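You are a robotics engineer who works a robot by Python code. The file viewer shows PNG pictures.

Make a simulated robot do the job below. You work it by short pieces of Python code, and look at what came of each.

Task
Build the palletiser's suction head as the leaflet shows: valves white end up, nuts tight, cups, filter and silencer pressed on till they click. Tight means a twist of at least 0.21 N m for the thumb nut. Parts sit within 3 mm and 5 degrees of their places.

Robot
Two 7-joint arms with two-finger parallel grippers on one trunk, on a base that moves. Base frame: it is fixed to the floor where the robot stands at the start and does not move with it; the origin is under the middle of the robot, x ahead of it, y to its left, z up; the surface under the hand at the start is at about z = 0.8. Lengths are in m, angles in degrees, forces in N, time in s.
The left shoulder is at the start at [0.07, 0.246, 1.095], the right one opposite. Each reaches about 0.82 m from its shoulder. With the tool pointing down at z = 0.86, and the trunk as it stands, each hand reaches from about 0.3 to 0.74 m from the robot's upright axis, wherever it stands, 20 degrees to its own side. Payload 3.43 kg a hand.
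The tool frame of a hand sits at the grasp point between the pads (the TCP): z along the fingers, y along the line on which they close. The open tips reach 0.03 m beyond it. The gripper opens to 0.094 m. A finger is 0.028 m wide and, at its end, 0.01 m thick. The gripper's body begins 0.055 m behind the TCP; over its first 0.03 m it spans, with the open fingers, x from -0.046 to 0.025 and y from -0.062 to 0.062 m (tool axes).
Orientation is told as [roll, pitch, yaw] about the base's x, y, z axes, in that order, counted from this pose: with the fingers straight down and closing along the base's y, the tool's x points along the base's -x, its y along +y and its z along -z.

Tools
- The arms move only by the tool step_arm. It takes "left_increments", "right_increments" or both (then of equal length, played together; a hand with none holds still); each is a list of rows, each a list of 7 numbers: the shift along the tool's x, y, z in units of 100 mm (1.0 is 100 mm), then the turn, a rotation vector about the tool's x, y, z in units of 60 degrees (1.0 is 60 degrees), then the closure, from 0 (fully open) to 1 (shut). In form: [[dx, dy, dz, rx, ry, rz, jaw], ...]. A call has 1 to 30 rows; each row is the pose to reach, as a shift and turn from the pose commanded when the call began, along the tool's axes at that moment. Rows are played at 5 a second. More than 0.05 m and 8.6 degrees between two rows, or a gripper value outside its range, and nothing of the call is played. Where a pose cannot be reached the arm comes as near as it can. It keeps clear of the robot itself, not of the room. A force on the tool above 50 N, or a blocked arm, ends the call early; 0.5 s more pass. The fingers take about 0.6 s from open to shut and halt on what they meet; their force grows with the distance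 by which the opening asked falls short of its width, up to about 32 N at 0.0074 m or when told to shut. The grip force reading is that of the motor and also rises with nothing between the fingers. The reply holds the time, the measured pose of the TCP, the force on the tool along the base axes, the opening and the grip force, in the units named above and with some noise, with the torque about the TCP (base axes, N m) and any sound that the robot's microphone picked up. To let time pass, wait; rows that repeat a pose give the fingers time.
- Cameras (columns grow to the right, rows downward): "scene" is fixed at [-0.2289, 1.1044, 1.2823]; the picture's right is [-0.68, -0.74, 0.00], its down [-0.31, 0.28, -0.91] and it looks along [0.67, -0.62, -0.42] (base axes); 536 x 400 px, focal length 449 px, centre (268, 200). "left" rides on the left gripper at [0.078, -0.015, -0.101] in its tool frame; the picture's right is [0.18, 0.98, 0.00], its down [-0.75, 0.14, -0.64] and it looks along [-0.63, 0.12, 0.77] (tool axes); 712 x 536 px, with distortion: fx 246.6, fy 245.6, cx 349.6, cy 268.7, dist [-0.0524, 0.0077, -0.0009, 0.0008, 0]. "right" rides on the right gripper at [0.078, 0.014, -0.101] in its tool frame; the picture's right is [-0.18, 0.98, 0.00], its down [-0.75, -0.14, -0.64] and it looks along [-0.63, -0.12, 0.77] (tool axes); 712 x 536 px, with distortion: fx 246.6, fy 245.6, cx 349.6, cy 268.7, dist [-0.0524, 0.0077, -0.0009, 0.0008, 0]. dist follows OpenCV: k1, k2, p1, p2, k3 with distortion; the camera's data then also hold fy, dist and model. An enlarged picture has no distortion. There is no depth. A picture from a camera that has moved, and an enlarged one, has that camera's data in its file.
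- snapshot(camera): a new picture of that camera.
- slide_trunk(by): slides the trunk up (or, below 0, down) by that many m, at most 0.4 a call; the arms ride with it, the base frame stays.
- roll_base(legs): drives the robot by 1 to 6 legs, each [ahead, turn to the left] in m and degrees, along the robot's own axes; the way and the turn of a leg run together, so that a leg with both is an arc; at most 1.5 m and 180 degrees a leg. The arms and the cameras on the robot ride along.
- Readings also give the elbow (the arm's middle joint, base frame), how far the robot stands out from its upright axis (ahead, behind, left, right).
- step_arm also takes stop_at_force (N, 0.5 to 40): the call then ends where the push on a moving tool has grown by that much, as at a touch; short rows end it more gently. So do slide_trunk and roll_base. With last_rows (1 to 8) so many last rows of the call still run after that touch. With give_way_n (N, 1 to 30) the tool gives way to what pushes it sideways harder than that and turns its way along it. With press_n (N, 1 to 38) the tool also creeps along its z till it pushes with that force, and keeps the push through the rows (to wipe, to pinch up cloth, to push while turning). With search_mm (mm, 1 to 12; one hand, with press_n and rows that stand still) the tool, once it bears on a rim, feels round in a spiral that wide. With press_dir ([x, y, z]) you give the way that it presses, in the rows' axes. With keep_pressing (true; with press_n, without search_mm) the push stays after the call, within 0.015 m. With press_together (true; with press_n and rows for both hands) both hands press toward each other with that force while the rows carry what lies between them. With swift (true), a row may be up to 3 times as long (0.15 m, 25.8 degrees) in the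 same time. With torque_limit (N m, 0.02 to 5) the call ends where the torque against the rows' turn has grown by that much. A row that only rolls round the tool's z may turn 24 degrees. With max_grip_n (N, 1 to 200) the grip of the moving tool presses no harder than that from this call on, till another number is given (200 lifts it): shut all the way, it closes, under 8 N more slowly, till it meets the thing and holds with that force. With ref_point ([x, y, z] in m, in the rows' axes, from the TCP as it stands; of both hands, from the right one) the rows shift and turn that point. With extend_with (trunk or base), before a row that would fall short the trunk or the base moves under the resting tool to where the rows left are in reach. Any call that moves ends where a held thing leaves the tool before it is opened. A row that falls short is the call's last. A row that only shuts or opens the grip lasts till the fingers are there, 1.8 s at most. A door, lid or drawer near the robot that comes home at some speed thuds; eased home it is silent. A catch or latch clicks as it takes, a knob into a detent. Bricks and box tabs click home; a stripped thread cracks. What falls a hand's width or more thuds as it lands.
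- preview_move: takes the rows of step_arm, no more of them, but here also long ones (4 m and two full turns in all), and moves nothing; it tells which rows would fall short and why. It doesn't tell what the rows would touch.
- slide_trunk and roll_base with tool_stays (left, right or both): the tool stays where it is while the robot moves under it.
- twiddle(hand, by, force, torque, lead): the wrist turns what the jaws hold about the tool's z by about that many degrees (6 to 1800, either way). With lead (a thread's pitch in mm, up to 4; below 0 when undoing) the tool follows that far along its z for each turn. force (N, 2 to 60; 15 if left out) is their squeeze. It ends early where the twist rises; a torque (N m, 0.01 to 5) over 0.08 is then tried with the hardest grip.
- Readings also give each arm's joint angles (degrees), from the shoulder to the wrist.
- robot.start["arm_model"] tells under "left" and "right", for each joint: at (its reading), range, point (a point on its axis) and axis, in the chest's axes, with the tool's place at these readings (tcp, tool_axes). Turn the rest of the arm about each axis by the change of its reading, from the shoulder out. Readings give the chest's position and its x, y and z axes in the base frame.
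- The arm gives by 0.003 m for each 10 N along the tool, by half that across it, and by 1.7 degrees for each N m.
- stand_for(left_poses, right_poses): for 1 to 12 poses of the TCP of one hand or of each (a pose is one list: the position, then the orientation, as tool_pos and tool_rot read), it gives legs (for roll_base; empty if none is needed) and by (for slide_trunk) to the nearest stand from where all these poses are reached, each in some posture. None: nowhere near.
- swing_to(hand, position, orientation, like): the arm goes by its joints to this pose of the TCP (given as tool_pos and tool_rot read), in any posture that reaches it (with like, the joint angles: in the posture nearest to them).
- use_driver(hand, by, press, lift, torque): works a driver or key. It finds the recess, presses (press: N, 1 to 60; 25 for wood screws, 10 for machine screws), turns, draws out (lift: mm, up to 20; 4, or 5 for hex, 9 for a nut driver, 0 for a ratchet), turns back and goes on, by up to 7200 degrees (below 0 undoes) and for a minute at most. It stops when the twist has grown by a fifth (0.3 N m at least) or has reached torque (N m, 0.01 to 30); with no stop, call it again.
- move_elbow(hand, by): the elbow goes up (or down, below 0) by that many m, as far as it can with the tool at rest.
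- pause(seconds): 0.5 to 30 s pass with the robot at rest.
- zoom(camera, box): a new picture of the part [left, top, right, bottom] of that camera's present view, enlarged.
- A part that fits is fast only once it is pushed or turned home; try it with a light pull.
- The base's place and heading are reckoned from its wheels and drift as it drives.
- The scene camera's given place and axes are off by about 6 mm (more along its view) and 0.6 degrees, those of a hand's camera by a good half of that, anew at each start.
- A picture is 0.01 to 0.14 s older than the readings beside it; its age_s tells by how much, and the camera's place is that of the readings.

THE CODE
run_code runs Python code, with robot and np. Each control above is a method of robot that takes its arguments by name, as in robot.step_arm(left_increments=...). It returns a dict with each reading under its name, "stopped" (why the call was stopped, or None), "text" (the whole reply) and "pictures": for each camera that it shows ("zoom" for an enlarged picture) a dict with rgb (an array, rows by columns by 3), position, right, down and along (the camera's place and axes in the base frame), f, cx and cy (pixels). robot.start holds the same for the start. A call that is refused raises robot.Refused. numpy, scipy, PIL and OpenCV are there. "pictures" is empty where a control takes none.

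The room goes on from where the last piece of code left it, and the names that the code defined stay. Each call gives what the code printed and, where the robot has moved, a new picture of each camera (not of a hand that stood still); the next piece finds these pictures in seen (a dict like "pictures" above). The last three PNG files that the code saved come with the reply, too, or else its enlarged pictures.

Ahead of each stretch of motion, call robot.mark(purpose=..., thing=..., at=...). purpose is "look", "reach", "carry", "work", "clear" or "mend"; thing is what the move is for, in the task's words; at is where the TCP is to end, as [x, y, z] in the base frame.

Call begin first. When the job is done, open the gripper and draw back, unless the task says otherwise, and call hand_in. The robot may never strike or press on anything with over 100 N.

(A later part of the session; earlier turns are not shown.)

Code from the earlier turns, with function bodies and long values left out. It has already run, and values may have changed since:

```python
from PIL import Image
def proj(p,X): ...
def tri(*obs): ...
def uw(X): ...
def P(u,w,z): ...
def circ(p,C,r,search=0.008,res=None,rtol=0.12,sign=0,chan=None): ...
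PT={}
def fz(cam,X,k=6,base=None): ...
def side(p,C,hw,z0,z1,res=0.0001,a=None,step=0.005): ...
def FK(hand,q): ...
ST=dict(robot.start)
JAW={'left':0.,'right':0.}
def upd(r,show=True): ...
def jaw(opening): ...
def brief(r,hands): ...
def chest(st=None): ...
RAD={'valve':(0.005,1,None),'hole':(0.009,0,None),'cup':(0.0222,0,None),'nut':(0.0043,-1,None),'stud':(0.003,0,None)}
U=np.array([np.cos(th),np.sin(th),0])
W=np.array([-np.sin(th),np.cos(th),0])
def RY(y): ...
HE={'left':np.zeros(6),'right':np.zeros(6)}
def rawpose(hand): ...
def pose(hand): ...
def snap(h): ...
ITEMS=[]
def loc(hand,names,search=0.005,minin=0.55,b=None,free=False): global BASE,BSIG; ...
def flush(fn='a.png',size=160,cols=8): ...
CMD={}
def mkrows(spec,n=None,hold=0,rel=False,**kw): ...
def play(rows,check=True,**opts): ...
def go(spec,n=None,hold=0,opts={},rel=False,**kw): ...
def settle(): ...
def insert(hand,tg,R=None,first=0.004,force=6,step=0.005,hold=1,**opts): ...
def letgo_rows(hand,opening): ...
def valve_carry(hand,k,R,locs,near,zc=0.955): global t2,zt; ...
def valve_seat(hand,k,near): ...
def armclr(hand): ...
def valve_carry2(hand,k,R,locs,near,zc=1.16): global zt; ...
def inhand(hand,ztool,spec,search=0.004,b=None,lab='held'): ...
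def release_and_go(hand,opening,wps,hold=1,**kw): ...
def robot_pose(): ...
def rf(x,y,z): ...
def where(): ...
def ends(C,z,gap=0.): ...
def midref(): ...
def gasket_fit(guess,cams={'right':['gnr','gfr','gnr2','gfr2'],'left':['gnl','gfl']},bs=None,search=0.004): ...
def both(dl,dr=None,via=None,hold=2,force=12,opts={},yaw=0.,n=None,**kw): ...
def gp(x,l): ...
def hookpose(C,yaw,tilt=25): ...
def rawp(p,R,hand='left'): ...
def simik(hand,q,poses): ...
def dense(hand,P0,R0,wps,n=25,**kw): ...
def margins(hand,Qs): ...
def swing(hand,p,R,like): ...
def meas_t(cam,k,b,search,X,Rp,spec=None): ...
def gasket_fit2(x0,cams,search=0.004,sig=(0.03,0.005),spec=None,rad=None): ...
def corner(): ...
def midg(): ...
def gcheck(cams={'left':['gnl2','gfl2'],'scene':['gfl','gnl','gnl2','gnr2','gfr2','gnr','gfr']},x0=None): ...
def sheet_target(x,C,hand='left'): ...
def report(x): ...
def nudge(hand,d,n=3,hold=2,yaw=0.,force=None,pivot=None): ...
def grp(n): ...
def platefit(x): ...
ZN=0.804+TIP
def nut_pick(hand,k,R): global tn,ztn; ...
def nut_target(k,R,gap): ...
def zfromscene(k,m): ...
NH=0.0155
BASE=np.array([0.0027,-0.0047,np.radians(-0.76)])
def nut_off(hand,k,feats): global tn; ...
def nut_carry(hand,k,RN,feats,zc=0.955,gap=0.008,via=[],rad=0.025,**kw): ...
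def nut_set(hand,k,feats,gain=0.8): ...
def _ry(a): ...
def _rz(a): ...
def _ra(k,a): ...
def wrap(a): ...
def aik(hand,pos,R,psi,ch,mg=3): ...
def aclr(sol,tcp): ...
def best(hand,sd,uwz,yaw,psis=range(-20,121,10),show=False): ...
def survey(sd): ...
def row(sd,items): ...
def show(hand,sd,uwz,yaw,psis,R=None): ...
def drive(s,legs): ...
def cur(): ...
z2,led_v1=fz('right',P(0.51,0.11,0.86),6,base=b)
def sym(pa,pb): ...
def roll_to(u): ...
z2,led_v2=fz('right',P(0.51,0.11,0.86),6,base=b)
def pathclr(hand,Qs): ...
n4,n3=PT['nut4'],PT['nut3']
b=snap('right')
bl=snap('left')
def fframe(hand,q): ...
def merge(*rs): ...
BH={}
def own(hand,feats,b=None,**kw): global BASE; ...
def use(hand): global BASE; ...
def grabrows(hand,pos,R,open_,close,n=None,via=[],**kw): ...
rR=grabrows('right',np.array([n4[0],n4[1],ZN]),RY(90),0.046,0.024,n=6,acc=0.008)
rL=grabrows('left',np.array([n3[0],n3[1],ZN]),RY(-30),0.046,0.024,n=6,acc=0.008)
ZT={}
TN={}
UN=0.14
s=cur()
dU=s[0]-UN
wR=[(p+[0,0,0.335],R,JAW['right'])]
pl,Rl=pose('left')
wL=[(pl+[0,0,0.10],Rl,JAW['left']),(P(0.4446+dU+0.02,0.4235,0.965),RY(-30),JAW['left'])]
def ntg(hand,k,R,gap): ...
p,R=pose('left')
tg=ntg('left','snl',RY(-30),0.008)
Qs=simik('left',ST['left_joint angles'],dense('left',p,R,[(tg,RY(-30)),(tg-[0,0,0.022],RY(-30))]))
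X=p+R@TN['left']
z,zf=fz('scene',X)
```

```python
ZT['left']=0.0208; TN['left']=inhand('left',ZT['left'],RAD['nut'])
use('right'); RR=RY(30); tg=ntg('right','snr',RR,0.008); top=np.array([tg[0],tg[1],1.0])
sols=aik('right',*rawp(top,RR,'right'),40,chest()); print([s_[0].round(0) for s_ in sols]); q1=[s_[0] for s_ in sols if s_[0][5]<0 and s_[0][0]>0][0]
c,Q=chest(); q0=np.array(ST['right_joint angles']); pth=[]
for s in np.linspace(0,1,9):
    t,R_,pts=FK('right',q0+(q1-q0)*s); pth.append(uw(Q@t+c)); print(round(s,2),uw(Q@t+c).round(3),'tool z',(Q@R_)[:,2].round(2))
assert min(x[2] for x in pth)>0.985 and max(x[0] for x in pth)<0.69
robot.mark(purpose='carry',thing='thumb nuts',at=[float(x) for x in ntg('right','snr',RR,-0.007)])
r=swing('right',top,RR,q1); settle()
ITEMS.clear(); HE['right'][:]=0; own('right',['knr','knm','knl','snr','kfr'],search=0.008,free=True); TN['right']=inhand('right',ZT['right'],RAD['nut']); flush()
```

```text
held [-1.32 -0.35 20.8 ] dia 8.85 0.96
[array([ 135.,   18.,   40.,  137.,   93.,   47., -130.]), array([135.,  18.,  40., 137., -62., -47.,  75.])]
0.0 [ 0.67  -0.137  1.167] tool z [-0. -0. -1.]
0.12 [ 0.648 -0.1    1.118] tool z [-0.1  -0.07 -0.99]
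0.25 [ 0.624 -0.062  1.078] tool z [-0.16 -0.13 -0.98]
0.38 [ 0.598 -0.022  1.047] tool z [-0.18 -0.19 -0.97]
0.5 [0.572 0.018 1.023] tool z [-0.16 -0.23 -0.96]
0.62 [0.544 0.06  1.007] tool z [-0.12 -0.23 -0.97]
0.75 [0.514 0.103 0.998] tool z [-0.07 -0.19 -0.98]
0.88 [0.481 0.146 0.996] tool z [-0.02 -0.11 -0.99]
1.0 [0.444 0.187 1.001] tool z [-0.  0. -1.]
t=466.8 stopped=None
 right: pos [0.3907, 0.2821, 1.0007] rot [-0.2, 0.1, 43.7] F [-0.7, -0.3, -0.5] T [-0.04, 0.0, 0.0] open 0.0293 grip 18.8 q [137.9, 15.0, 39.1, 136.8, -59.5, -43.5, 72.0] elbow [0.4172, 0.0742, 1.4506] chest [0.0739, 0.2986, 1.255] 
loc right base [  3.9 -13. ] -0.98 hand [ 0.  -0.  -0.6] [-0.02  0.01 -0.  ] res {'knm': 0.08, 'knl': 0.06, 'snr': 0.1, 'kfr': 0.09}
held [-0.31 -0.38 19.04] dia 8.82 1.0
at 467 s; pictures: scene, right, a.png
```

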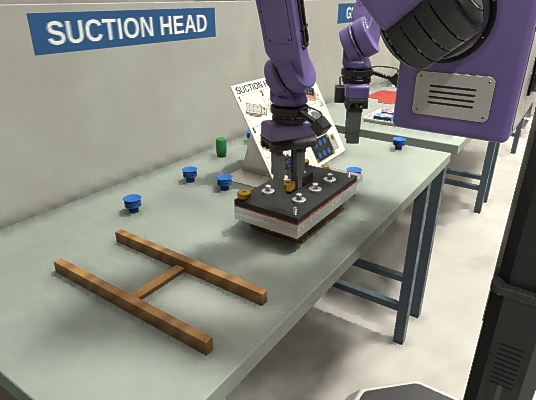

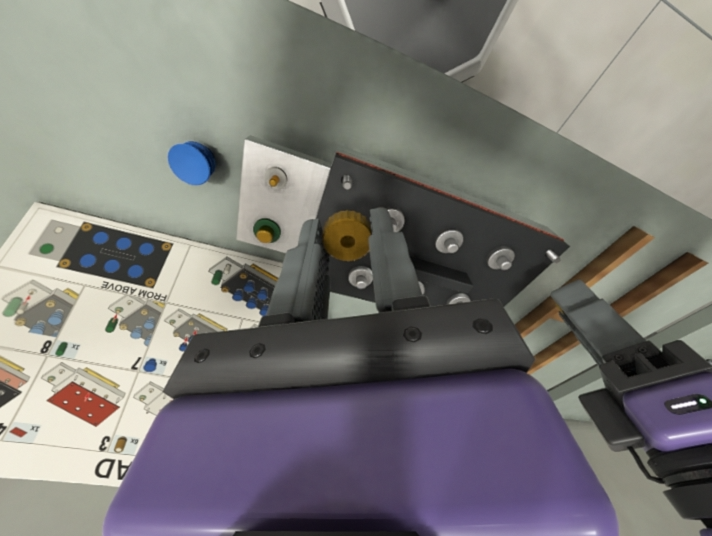

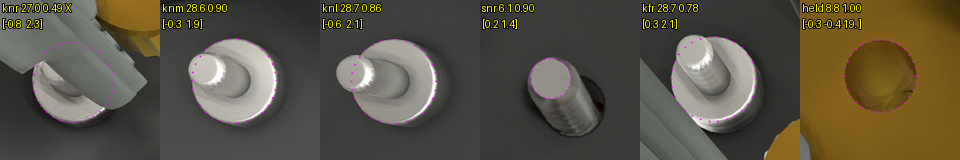

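```python
ITEMS.clear(); use('right'); b=snap('right')
z1,gv3=fz('right',PT['gn'],6,base=b); z2,wv3=fz('right',PT['wn'],6,base=b); Image.fromarray(np.hstack([z1['rgb'],z2['rgb']])).save('b.png')
for k,v3,rr,chn in(('gn',gv3,0.0157,[-1,1,0]),('wn',wv3,0.0105,None)):
    obs=[]
    for v in(led_v1,led_v2,v3):
        c_,r_,inl,dbg=circ(v,PT[k],rr,search=0.003,rtol=0.08,chan=chn); ITEMS.append((f'{k} {r_*2000:.1f} {inl:.2f}',dbg)); obs.append((v,*proj(v,c_))); print(k,uw(c_).round(4),round(r_*2000,1),round(inl,2))
    X,e=tri(*obs); print(' tri',uw(X).round(4),e)
flush('c.png')
def noff(hand,k,feats):
    b=snap(hand); own(hand,feats,b=b,minin=0.6); TN[hand]=inhand(hand,ZT[hand],RAD['nut'],b=b)
    p,R=pose(hand); e=p+R@(TN[hand]+[0,0,NH])-PT[k]; print(hand,'nut - stud (u,w,z)',(np.array([e@U,e@W,e[2]])*1000).round(2)); return e
use('right'); rR=mkrows({'right':[(ntg('right','snr',RR,0.008),RR,JAW['right'])]},n=7,rel=True,hold=2)
use('left'); tl=ntg('left','snl',RY(-30),0.008); rL=mkrows({'left':[(tl+[0,0,0.012],RY(-30),JAW['left']),(tl,RY(-30),JAW['left'])]},n=7,rel=True,hold=2)
r=play(merge(rR,rL)); ITEMS.clear()
FR=['knr','knm','knl','kfr','kfm']; FL=['knl','knm','knr','kfl','kfm']
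eR=noff('right','snr',FR); eL=noff('left','snl',FL); flush()
```

```text
gn [0.5415 0.11   0.8535] 31.9 0.78
gn [0.5415 0.1094 0.8535] 32.1 0.74
gn [0.5416 0.1091 0.8535] 32.0 0.78
 tri [0.5415 0.1093 0.8538] [np.float64(0.3), np.float64(0.2), np.float64(0.2)]
wn [0.4755 0.1101 0.8535] 22.0 0.88
wn [0.4751 0.1096 0.8535] 22.1 0.92
wn [0.4753 0.1092 0.8535] 21.7 0.86
 tri [0.4754 0.1094 0.8539] [np.float64(0.3), np.float64(0.1), np.float64(0.3)]
t=469.5 stopped=None
 right: pos [0.3929, 0.2819, 0.935] rot [0.4, -0.3, 43.8] F [0.1, -0.1, -1.0] T [0.01, 0.03, 0.0] open 0.0293 grip 18.6 q [129.2, 5.7, 32.8, 132.5, -76.4, -32.3, 81.0] elbow [0.4396, 0.1239, 1.42]
 left: pos [0.3342, 0.5213, 0.9365] rot [0.0, 0.1, -16.4] F [-0.1, -0.6, -1.8] T [-0.01, 0.01, 0.0] open 0.0293 grip 18.9 q [137.1, 2.4, 20.4, 137.5, -78.9, -18.0, 70.9] elbow [0.2919, 0.6077, 1.4483] chest [0.0739, 0.2986, 1.2545] {'left_mean force': [0.29, 0.24, -0.65], 'right_mean force': [0.02, -0.37, -0.56], "left joints allow a turn about the tool's z of": [250.0, -210.0], "right joints allow a turn about the tool's z of": [120.0, -260.0]}
loc right base [  3.4 -12.9] -0.99 hand [-0.4  0.1 -0.2] [-0.01  0.    0.01] res {'knm': 0.11, 'knl': 0.06}
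held [-0.31 -0.38 19.04] dia 8.82 1.0
right nut - stud (u,w,z) [-0.32  0.54  8.47]
loc left base [  2.3 -10.3] -0.85 hand [-0.3  0.  -0.5] [ 0.03  0.01 -0.01] res {'knm': 0.12, 'knr': 0.24}
held [-1.32 -0.36 20.8 ] dia 8.82 1.0
left nut - stud (u,w,z) [-0.54  0.41  7.89]
at 469 s; pictures: scene, right, left, b.png, c.png, a.png
```

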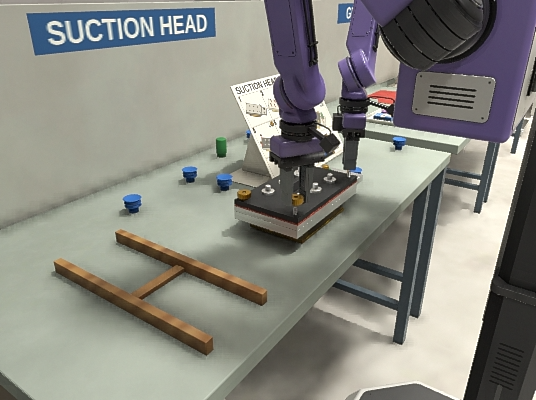

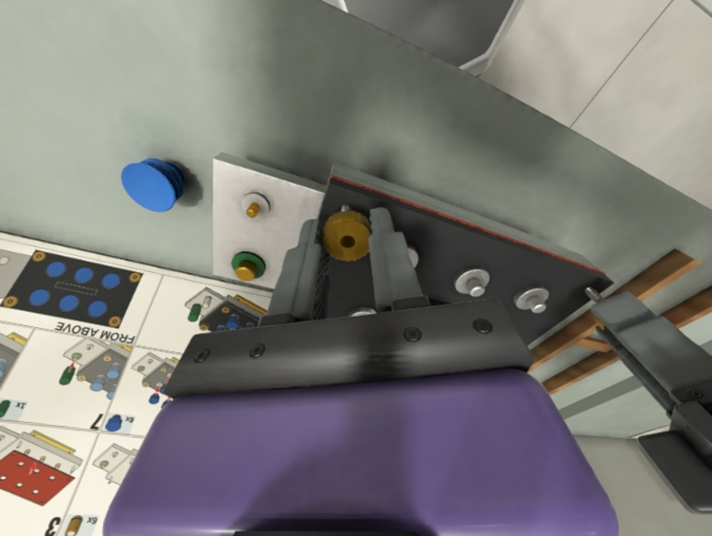

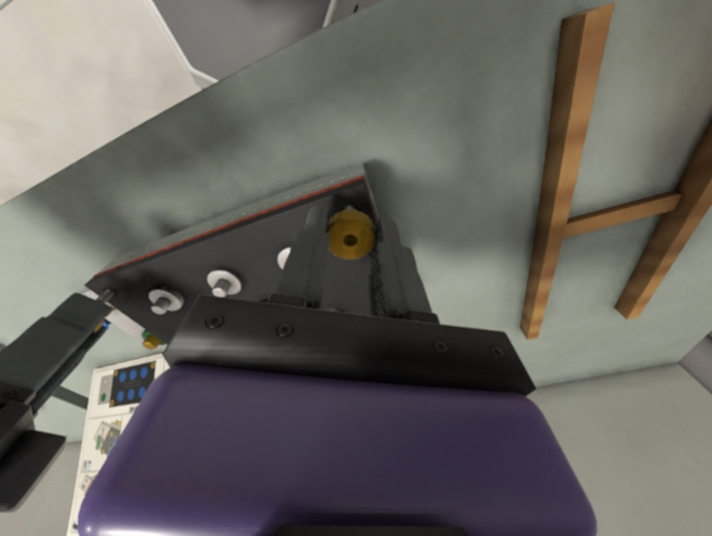

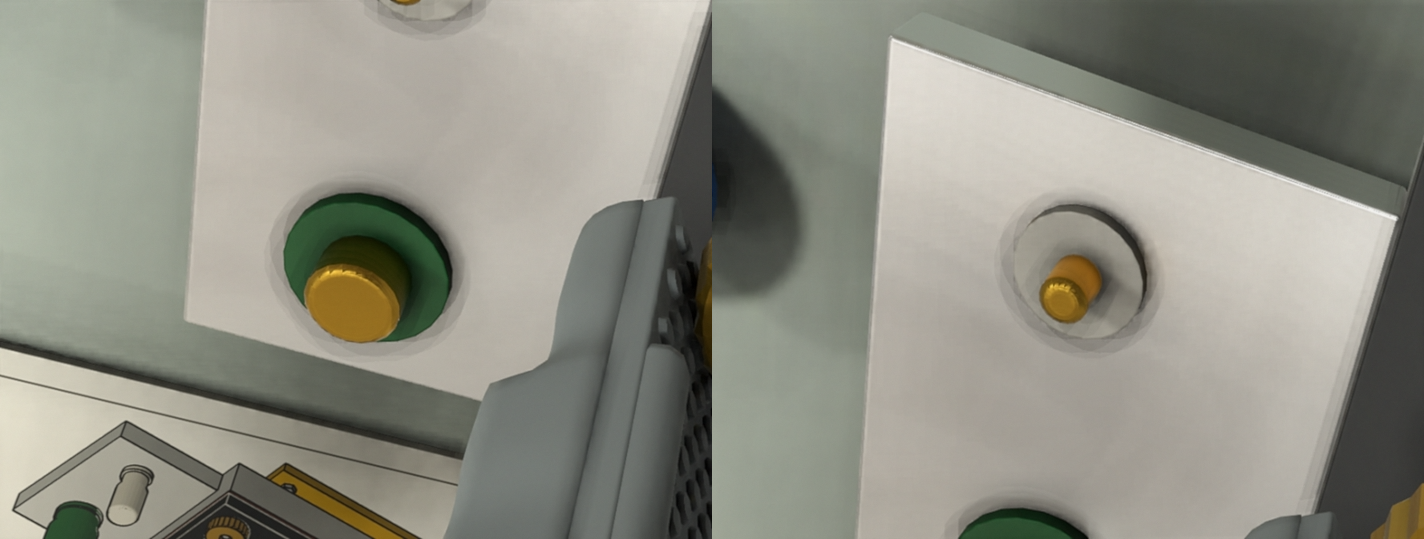

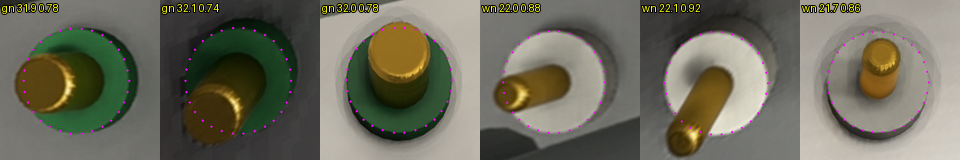

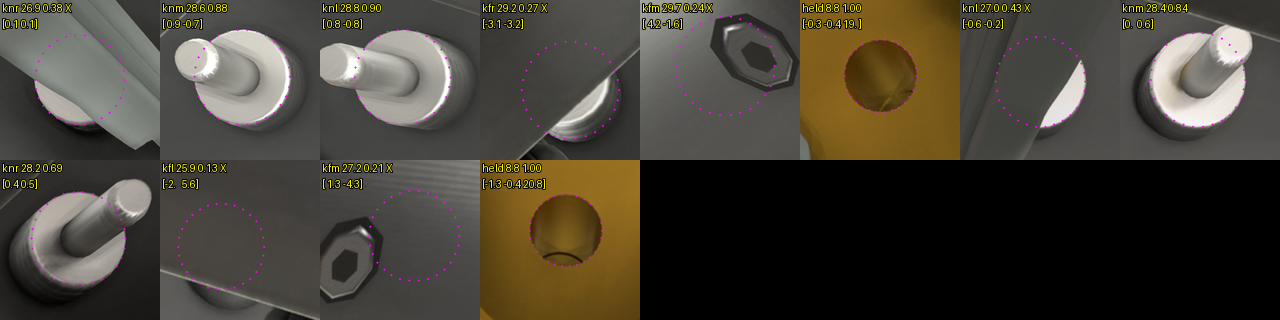

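```python
PT['gn']=P(0.5415,0.1093,0.8538); PT['wn']=P(0.4754,0.1094,0.8538); RAD['gn']=(0.016,0,[-1,1,0]); RAD['wn']=(0.011,0,None)
_grp0=globals().get('_grp0',grp)
def grp(k): return k if k in('gn','wn','sil') else _grp0(k)
ITEMS.clear()
for hand,k,e,F in(('right','snr',eR,['knm','knl','gn','wn']),('left','snl',eL,['knm','knr'])):
    use(hand); p,R=pose(hand); robot.mark(purpose='carry',thing='thumb nut',at=[float(x) for x in p-e+[0,0,-0.0075]])
    insert(hand,p-e*[0.8,0.8,1]+[0,0,-0.0115],first=0.004,step=0.003,force=5); e=noff(hand,k,F)
flush()
z,zf=fz('scene',PT['snl']); side(zf,PT['snl'],0.04,0.87,0.93,0.0001).save('c.png')
```

```text
t=471.8 stopped=stopped in row 9 (right hand): the force on the tool changed by as much as was asked; the commanded pose now lies on the row's line, as far along as the tool got
 right: pos [0.3943, 0.2809, 0.9175] rot [0.4, -0.3, 43.8] F [0.2, -0.9, 0.0] T [0.01, -0.02, -0.02] open 0.029 grip 18.4 q [126.8, 3.1, 31.1, 130.9, -81.2, -29.8, 84.1] elbow [0.4419, 0.1349, 1.407] chest [0.0737, 0.2985, 1.2545] {"right joints allow a turn about the tool's z of": [110.0, -260.0], 'stopped in row 9 (right hand)': "the force on the tool changed by as much as was asked; the commanded pose now lies on the row's line, as far along as the tool got"}
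 off [ 1.  -0.7  2.5]
loc right base [  2.7 -12.5] -1.04 hand [-0.5  0.3 -0.3] [ 0.01  0.01 -0.  ] res {'knm': 0.08, 'knl': 0.06, 'gn': 0.03, 'wn': 0.09}
held [-0.72 -0.35 19.04] dia 8.81 1.0
right nut - stud (u,w,z) [ 0.46  0.2  -9.1 ]
t=474.1 stopped=stopped in row 9 (left hand): the force on the tool changed by as much as was asked; the commanded pose now lies on the row's line, as far along as the tool got
 left: pos [0.3349, 0.521, 0.9204] rot [0.1, 0.0, -16.4] F [-0.5, -0.2, 1.4] T [0.0, 0.0, 0.03] open 0.0293 grip 18.9 q [134.6, -2.1, 18.8, 135.7, -86.8, -13.9, 78.0] elbow [0.308, 0.5892, 1.4362] chest [0.0728, 0.2977, 1.2544] {"left joints allow a turn about the tool's z of": [250.0, -240.0], 'stopped in row 9 (left hand)': "the force on the tool changed by as much as was asked; the commanded pose now lies on the row's line, as far along as the tool got"}
 off [0.3 0.  3.3]
loc left base [  2.1 -10.1] -0.86 hand [-0.2  0.2 -0.6] [ 0.02  0.01 -0.01] res {'knr': 0.11}
held [-1.01 -0.38 20.8 ] dia 8.78 1.0
left nut - stud (u,w,z) [-0.17  0.64 -8.27]
at 474 s; pictures: scene, right, left, a.png, c.png
```

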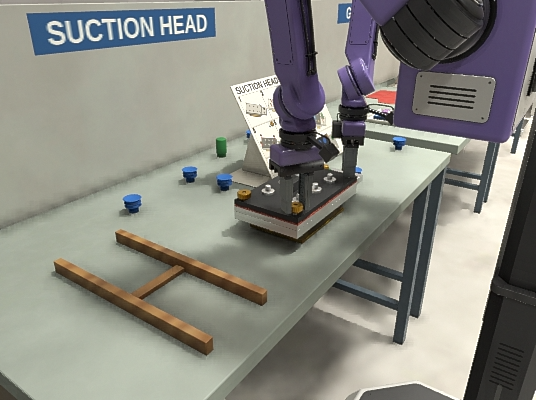

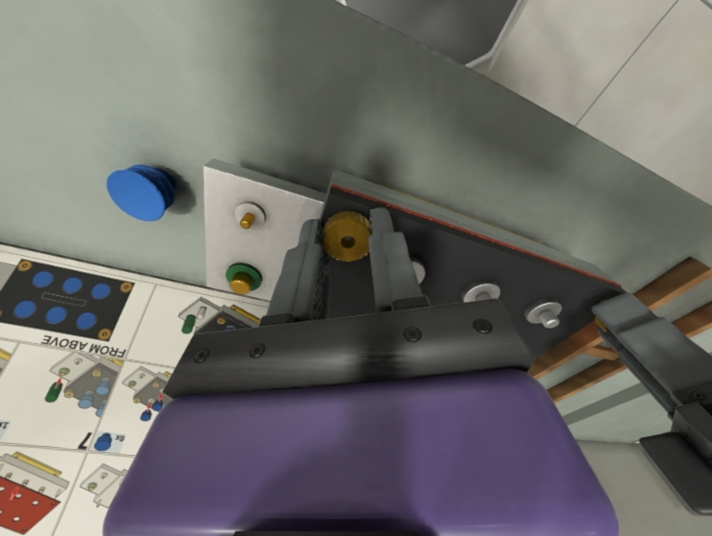

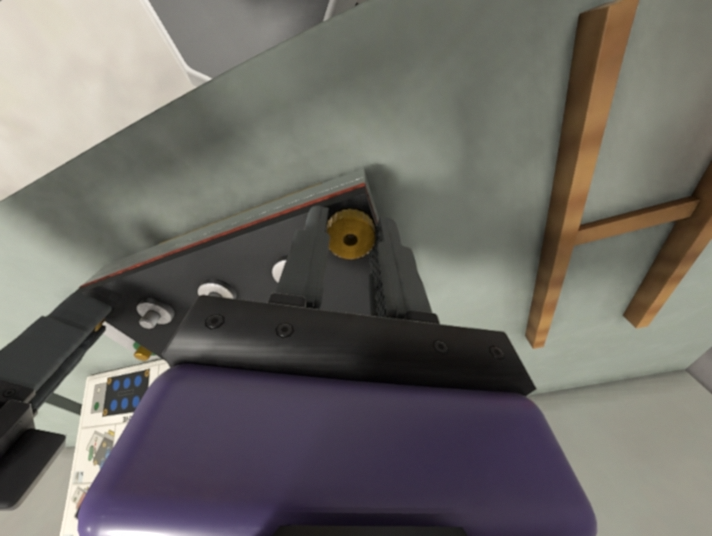

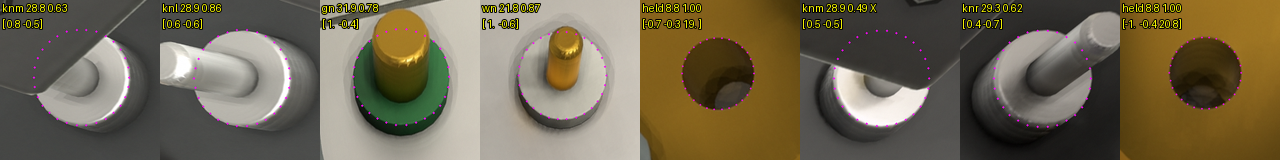

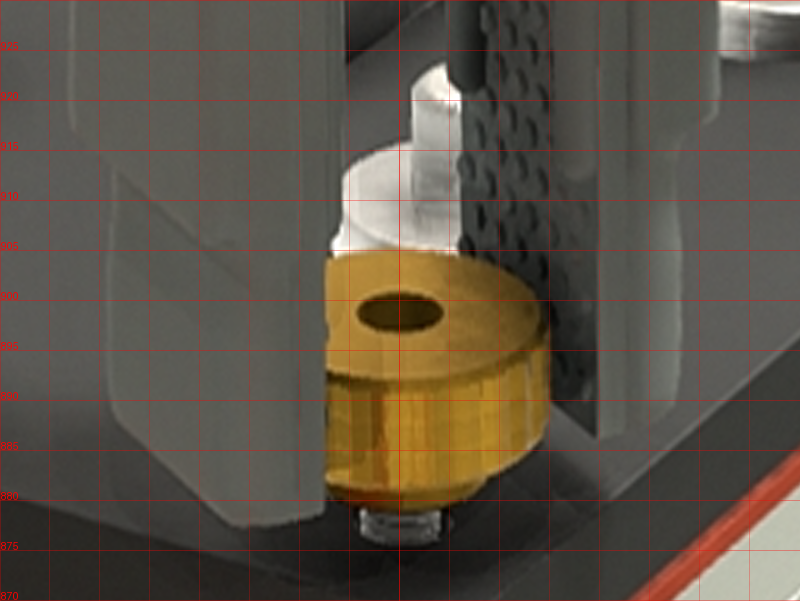

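```python
def tw(hand):
    r=upd(robot.twiddle(hand=hand,by=1800,force=30,torque=0.3,lead=1.25),False); brief(r,['left','right']); CMD.clear(); JAW[hand]=jaw(r[hand+'_opening']); HE[hand][:]=0; return r
robot.mark(purpose='work',thing='thumb nut on near-right stud',at=[float(x) for x in (rawpose('right')[0]+np.array([0,0,-0.005]))])
r=tw('right')
z,zf=fz('scene',PT['snr']); side(zf,PT['snr'],0.04,0.87,0.93,0.0001).save('c.png')
```

```text
t=532.5 stopped=None
 left: pos [0.3349, 0.521, 0.9204] rot [0.0, 0.1, -16.4] F [1.1, 1.0, 0.5] T [0.04, 0.03, 0.02] open 0.0293 grip 19.1 q [135.4, -1.8, 18.9, 136.1, -84.3, -13.9, 75.6] elbow [0.3004, 0.5855, 1.4369]
 right: pos [0.392, 0.2801, 0.9145] rot [-0.9, -0.7, -160.9] F [-0.4, -0.3, 0.0] T [0.02, 0.01, -0.02] open 0.0443 grip 0.0 q [111.5, 23.7, 42.3, 130.9, -84.7, -55.2, -68.3] elbow [0.4815, 0.0447, 1.3339] chest [0.074, 0.2976, 1.2513] {'left_mean force': [0.13, 0.1, 0.43], 'right_mean force': [0.23, -0.07, 0.09], 'fingers rolled': 745.0, 'strokes': 6}
at 533 s; pictures: scene, right, c.png
```

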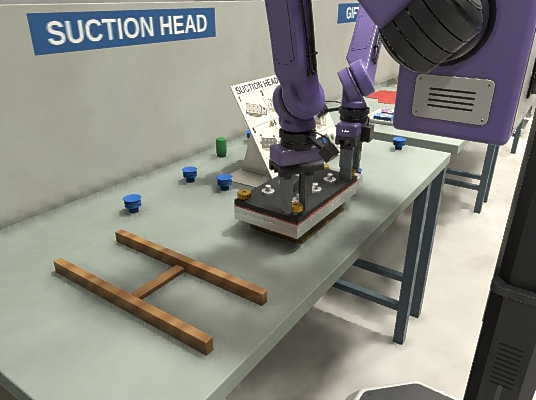

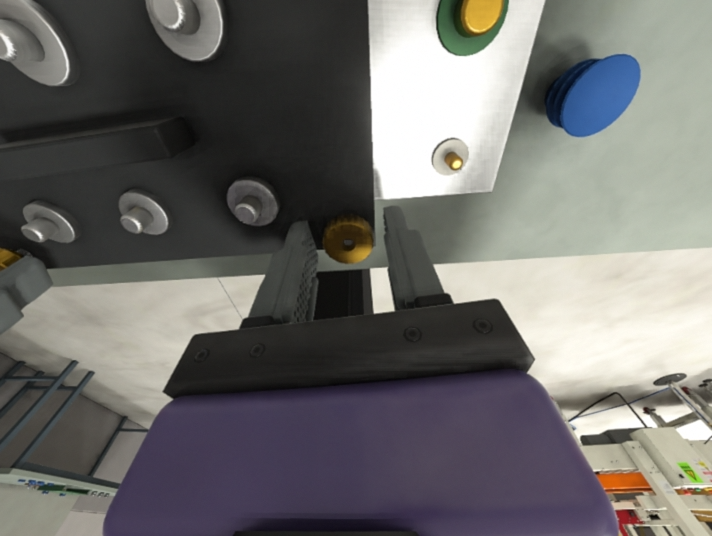

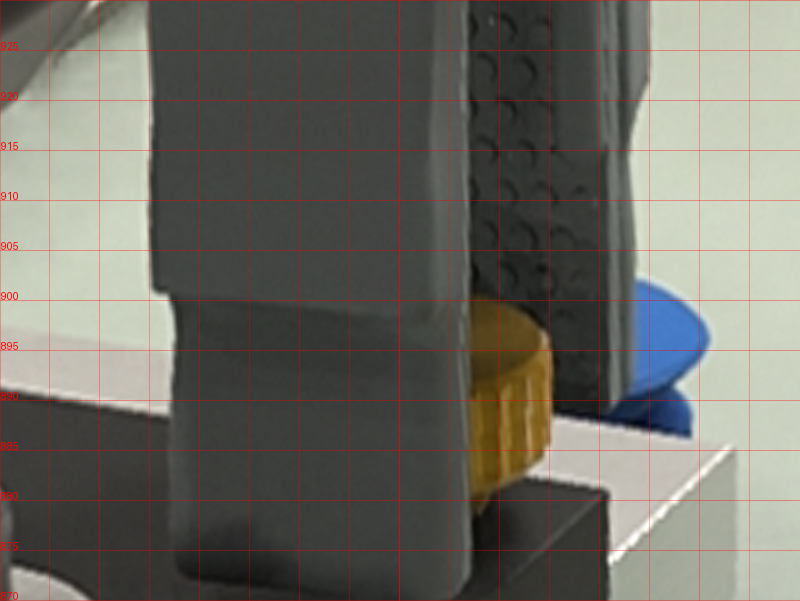

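```python
r=tw('right')
z,zf=fz('scene',PT['snr']); side(zf,PT['snr'],0.04,0.87,0.93,0.0001).save('c.png')
```

```text
t=589.5 stopped=the twist at the wrist rose to the torque asked for
 left: pos [0.3349, 0.521, 0.9204] rot [0.0, 0.1, -16.4] F [0.4, -0.4, 0.6] T [-0.01, 0.0, 0.01] open 0.0293 grip 18.7 q [135.1, -2.6, 18.7, 135.9, -85.4, -13.1, 76.7] elbow [0.3033, 0.5877, 1.4393]
 right: pos [0.3927, 0.2802, 0.9095] rot [-0.3, -0.8, -171.0] F [0.1, 0.2, 0.1] T [-0.01, 0.01, 0.0] open 0.0443 grip 0.0 q [115.3, 17.6, 38.2, 129.9, -84.0, -48.2, -58.9] elbow [0.4752, 0.0706, 1.352] chest [0.0736, 0.2978, 1.2532] {'left_mean force': [-0.18, -0.22, 0.45], 'right_mean force': [0.0, -0.05, 0.1], 'fingers rolled': 739.0, 'strokes': 7}
at 590 s; pictures: scene, right, c.png
```

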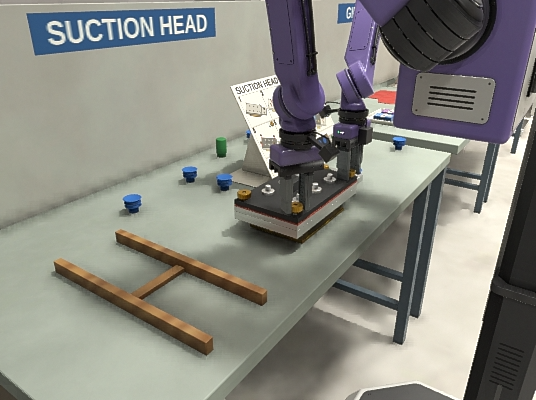

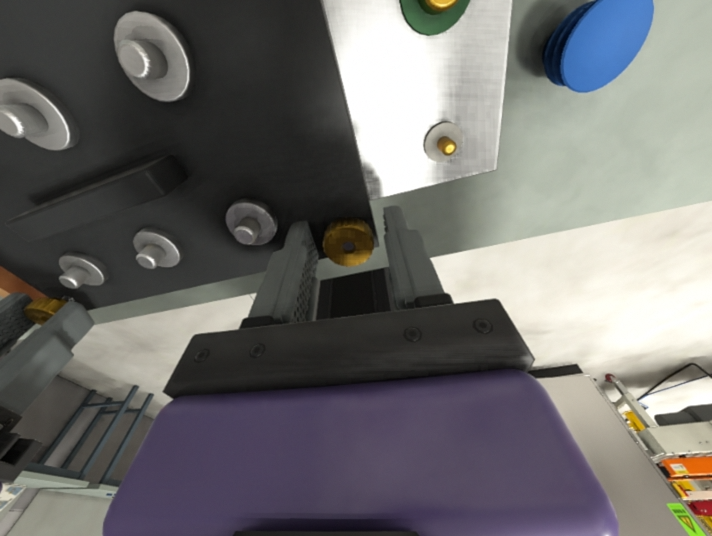

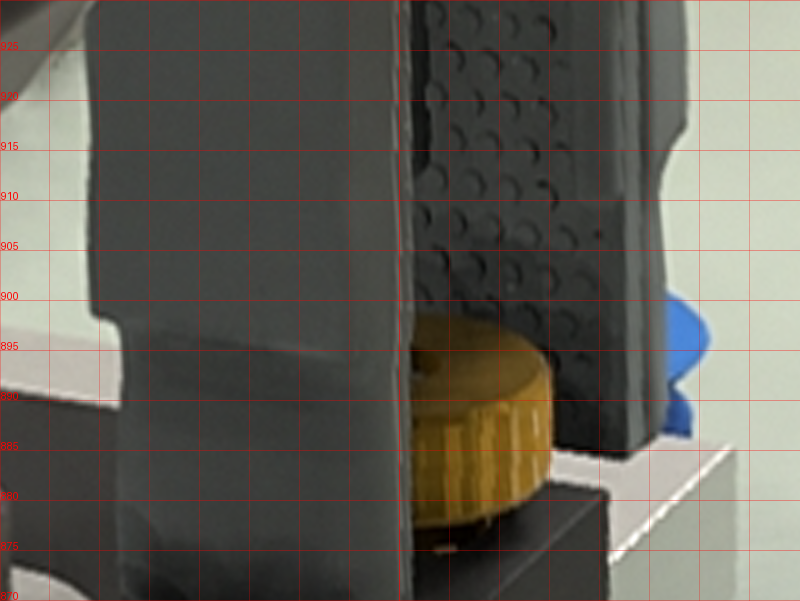

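```python
PT['nutNR']=P(0.4446,0.1755,0.8936); del PT['snr']
ITEMS.clear(); own('right',['knr','knm','kfr','kfm','wn'],search=0.005,free=True)
JC=jaw(0.064); ZC=0.8416; RC=RY(180); cD=PT['cupD']
p,R=pose('right'); wps=[(np.array([p[0],p[1],0.955]),R,JAW['right']),(np.array([cD[0],cD[1],0.95]),RC,JC),(np.array([cD[0],cD[1],0.89]),RC,JC)]
margins('right',simik('right',ST['right_joint angles'],dense('right',p,R,[w[:2] for w in wps]+[(np.array([cD[0],cD[1],ZC]),RC)],rad=0.025)))
robot.mark(purpose='reach',thing='cup',at=[float(cD[0]),float(cD[1]),ZC])
r=go({'right':wps},rel=True,rad=0.025)
z,zf=fz('scene',PT['cupA']); side(zf,PT['cupA'],0.035,0.79,0.85,0.0001).save('c.png')
```

```text
loc right base [  6.9 -11.5] -0.96 hand [0.  0.  0.1] [-0.02  0.    0.  ] res {'knr': 0.12, 'knm': 0.05, 'kfr': 0.05, 'kfm': 0.07, 'wn': 0.08}
  end [110.  44.  23. 121. -96. -44. -92.] psi 48 margins [ 37.  41. 107.   8.  68. 109.  74.] min|q6| 44.0
t=591.9 stopped=None
 right: pos [0.4811, 0.1363, 0.8901] rot [0.0, -0.1, -166.0] F [-0.2, 0.4, -0.6] T [-0.01, 0.0, 0.03] open 0.0634 grip 0.1 q [120.8, 48.3, 20.7, 126.9, -88.0, -49.3, -96.1] elbow [0.434, -0.0845, 1.3321] chest [0.0737, 0.2978, 1.2528] {"right joints allow a turn about the tool's z of": [360.0, -70.0]}
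at 592 s; pictures: scene, right, c.png
```

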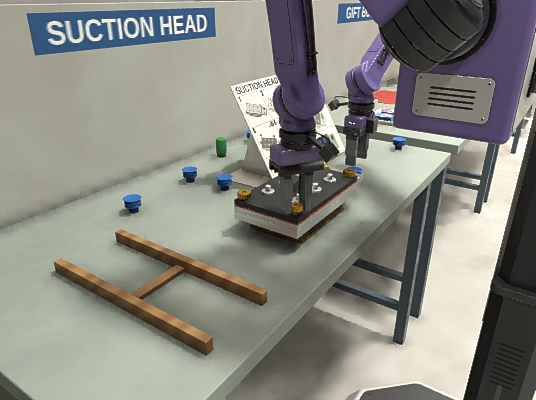

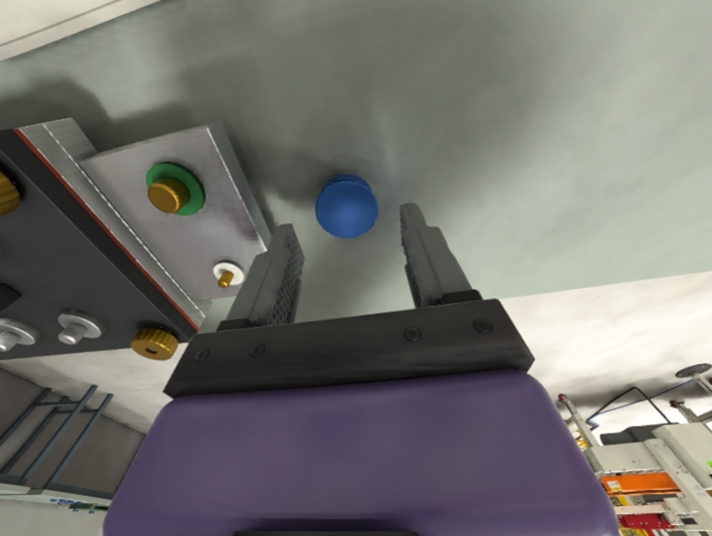

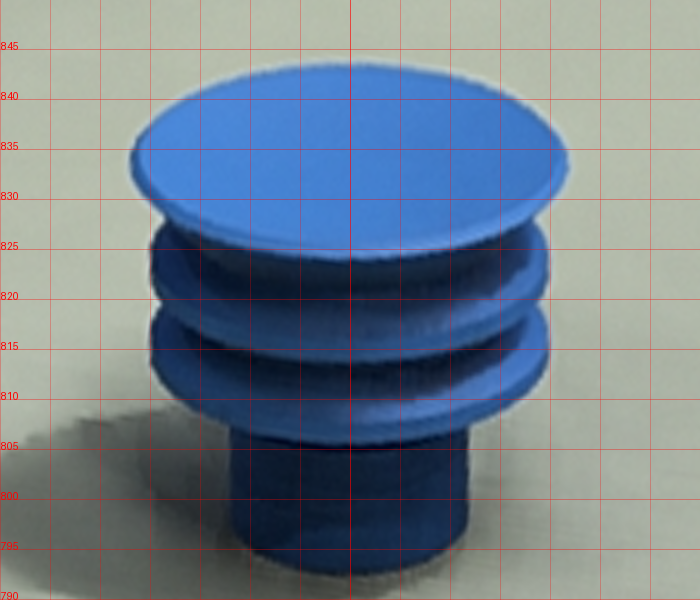

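```python
assert uw(pose('right')[0])[1]<0.05
robot.mark(purpose='work',thing='thumb nut on near-left stud',at=[float(x) for x in (rawpose('left')[0]+np.array([0,0,-0.005]))])
r=tw('left')
z,zf=fz('scene',PT['snl']); side(zf,PT['snl'],0.04,0.87,0.93,0.0001).save('c.png')
```

```text
t=658.2 stopped=None
 left: pos [0.3334, 0.5204, 0.9144] rot [0.4, 0.1, 113.6] F [-0.1, -0.4, 0.7] T [-0.01, -0.01, 0.01] open 0.0449 grip 0.2 q [133.8, -1.2, 18.6, 135.5, -86.9, -14.2, -152.5] elbow [0.3, 0.5936, 1.4332]
 right: pos [0.4814, 0.1363, 0.8898] rot [0.0, -0.1, -166.1] F [0.3, 1.0, 0.1] T [0.0, 0.01, 0.0] open 0.0634 grip 0.0 q [120.9, 48.3, 20.7, 126.9, -87.9, -49.3, -96.1] elbow [0.434, -0.0845, 1.3321] chest [0.0737, 0.2972, 1.2519] {'left_mean force': [0.15, -0.04, -0.06], 'right_mean force': [-0.05, 0.19, 0.01], 'fingers rolled': 1130.0, 'strokes': 7}
at 658 s; pictures: scene, left, c.png
```

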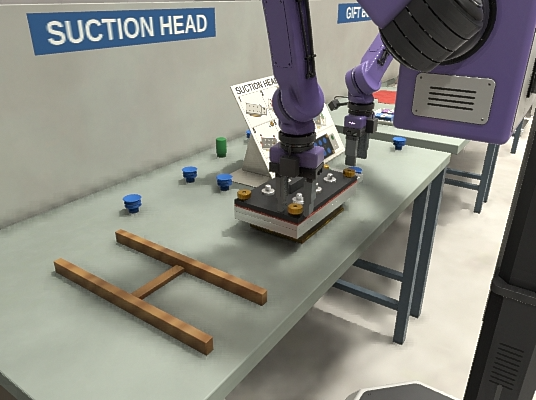

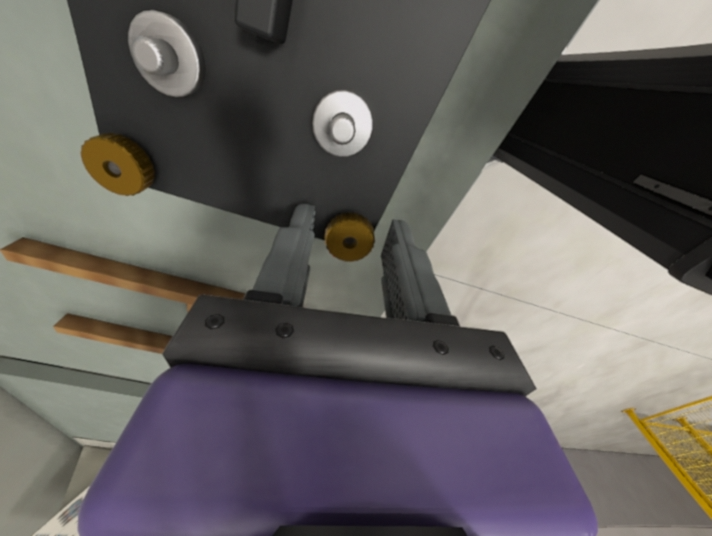

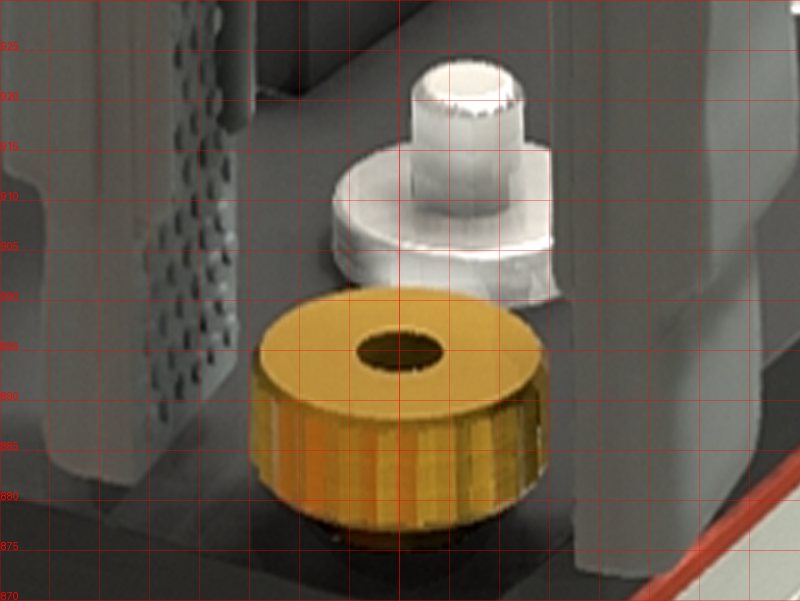

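```python
r=tw('left')
z,zf=fz('scene',PT['snl']); side(zf,PT['snl'],0.04,0.87,0.93,0.0001).save('c.png')
```

```text
t=693.7 stopped=the twist at the wrist rose to the torque asked for
 left: pos [0.3337, 0.5215, 0.9124] rot [0.0, -0.1, 176.1] F [0.3, 0.0, -0.1] T [0.01, -0.02, 0.02] open 0.0454 grip 0.1 q [131.5, 3.1, 19.8, 135.2, -89.6, -19.4, -87.1] elbow [0.3054, 0.6178, 1.4248]
 right: pos [0.4814, 0.1367, 0.8899] rot [0.0, -0.1, -166.1] F [-0.9, -0.8, -0.6] T [-0.02, 0.01, -0.01] open 0.0634 grip 0.0 q [120.7, 48.3, 20.7, 126.9, -88.0, -49.2, -96.0] elbow [0.434, -0.0845, 1.3321] chest [0.0727, 0.2981, 1.2523] {'left_mean force': [-0.06, 0.22, 0.29], 'right_mean force': [0.21, -0.1, 0.12], 'fingers rolled': 306.0, 'strokes': 4}
at 694 s; pictures: scene, left, c.png
```

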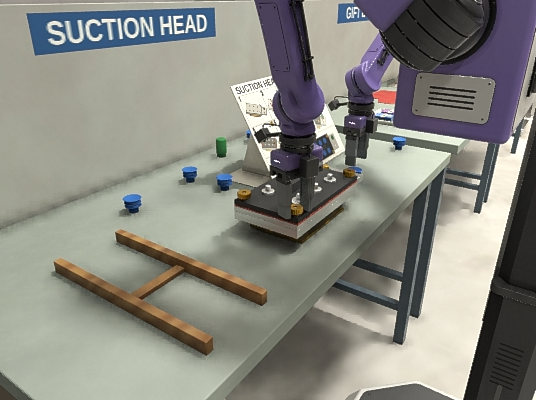

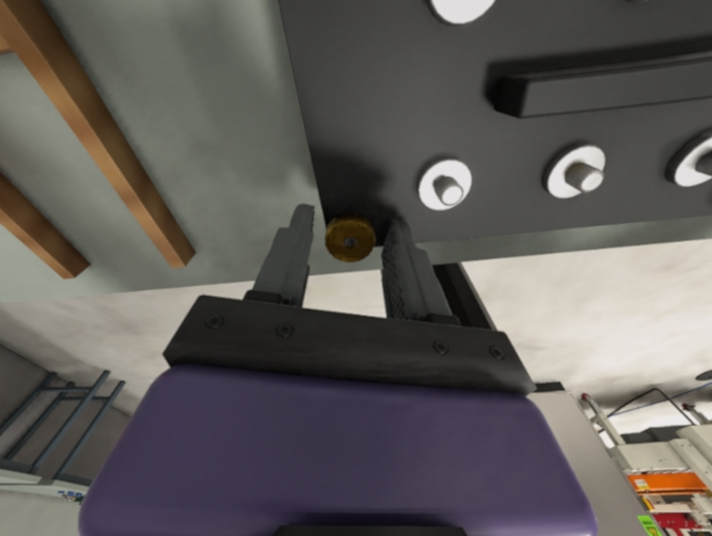

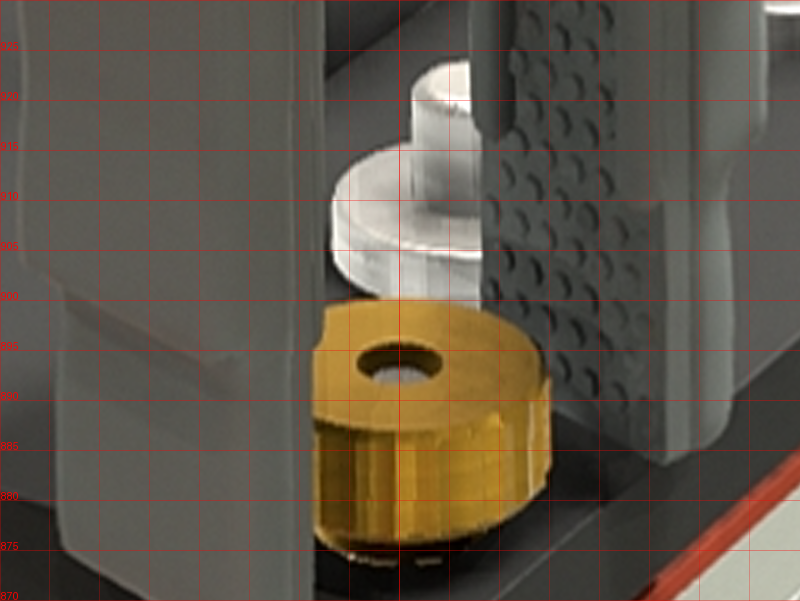

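```python
PT['nutNL']=P(0.4446,0.4235,0.8936); del PT['snl']
ITEMS.clear(); own('right',['cupD','gn','wn','knr','nutNR'],search=0.005)
rR=grabrows('right',np.array([cD[0],cD[1],ZC]),RC,0.062,0.032,n=7,acc=0.008)
use('left'); p,R=pose('left'); wL=[(np.array([p[0],p[1],0.965]),R,JAW['left']),(P(0.62,0.49,0.98),RY(180),JC)]
margins('left',simik('left',ST['left_joint angles'],dense('left',p,R,[w[:2] for w in wL],rad=0.025)))
rL=mkrows({'left':wL},rel=True,rad=0.025)
robot.mark(purpose='reach',thing='cup',at=[float(cD[0]),float(cD[1]),ZC])
r=play(merge(rR,rL))
use('right'); print('off',((pose('right')[0]-[cD[0],cD[1],ZC])*1000).round(1)); ZT['right']=pose('right')[0][2]-0.834; TN['right']=inhand('right',ZT['right'],RAD['cup']); flush()
z,zf=fz('scene',cD); side(zf,cD,0.05,0.79,0.87,0.000125).save('c.png'); z,zf=fz('right',cD,3); Image.fromarray(z['rgb']).save('b.png')
```

```text
loc right base [  7.  -11.2] -0.96 hand [ 0.1  0.2 -0.3] [-0.01 -0.   -0.01] res {'cupD': 0.06, 'gn': 0.02, 'wn': 0.04, 'knr': 0.06, 'nutNR': 0.12}
  end [ 130.   26.   24.  106.  -42.  -51. -124.] psi 36 margins [ 30.  26. 123.   5.  75. 113.  48.] min|q6| 19.0
t=696.0 stopped=None
 right: pos [0.4814, 0.1378, 0.8421] rot [0.0, -0.2, -166.1] F [0.2, 0.7, -0.5] T [-0.02, 0.04, 0.0] open 0.0398 grip 31.3 q [110.5, 44.0, 22.4, 120.8, -95.5, -43.8, -92.5] elbow [0.4544, -0.0603, 1.3014]
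 left: pos [0.4904, 0.627, 0.9804] rot [0.1, -0.2, -166.0] F [0.9, -0.1, 0.3] T [0.05, 0.02, 0.04] open 0.064 grip 0.0 q [130.0, 26.0, 23.3, 106.0, -41.4, -50.6, -124.7] elbow [0.267, 0.7227, 1.3998] chest [0.0728, 0.2984, 1.2523] {"left joints allow a turn about the tool's z of": [60.0, -230.0], "right joints allow a turn about the tool's z of": [260.0, -80.0]}
off [0.5 0.5 0.2]
held [-0.34 -0.35  7.8 ] dia 44.02 0.71
at 696 s; pictures: scene, right, left, a.png, c.png, b.png
```

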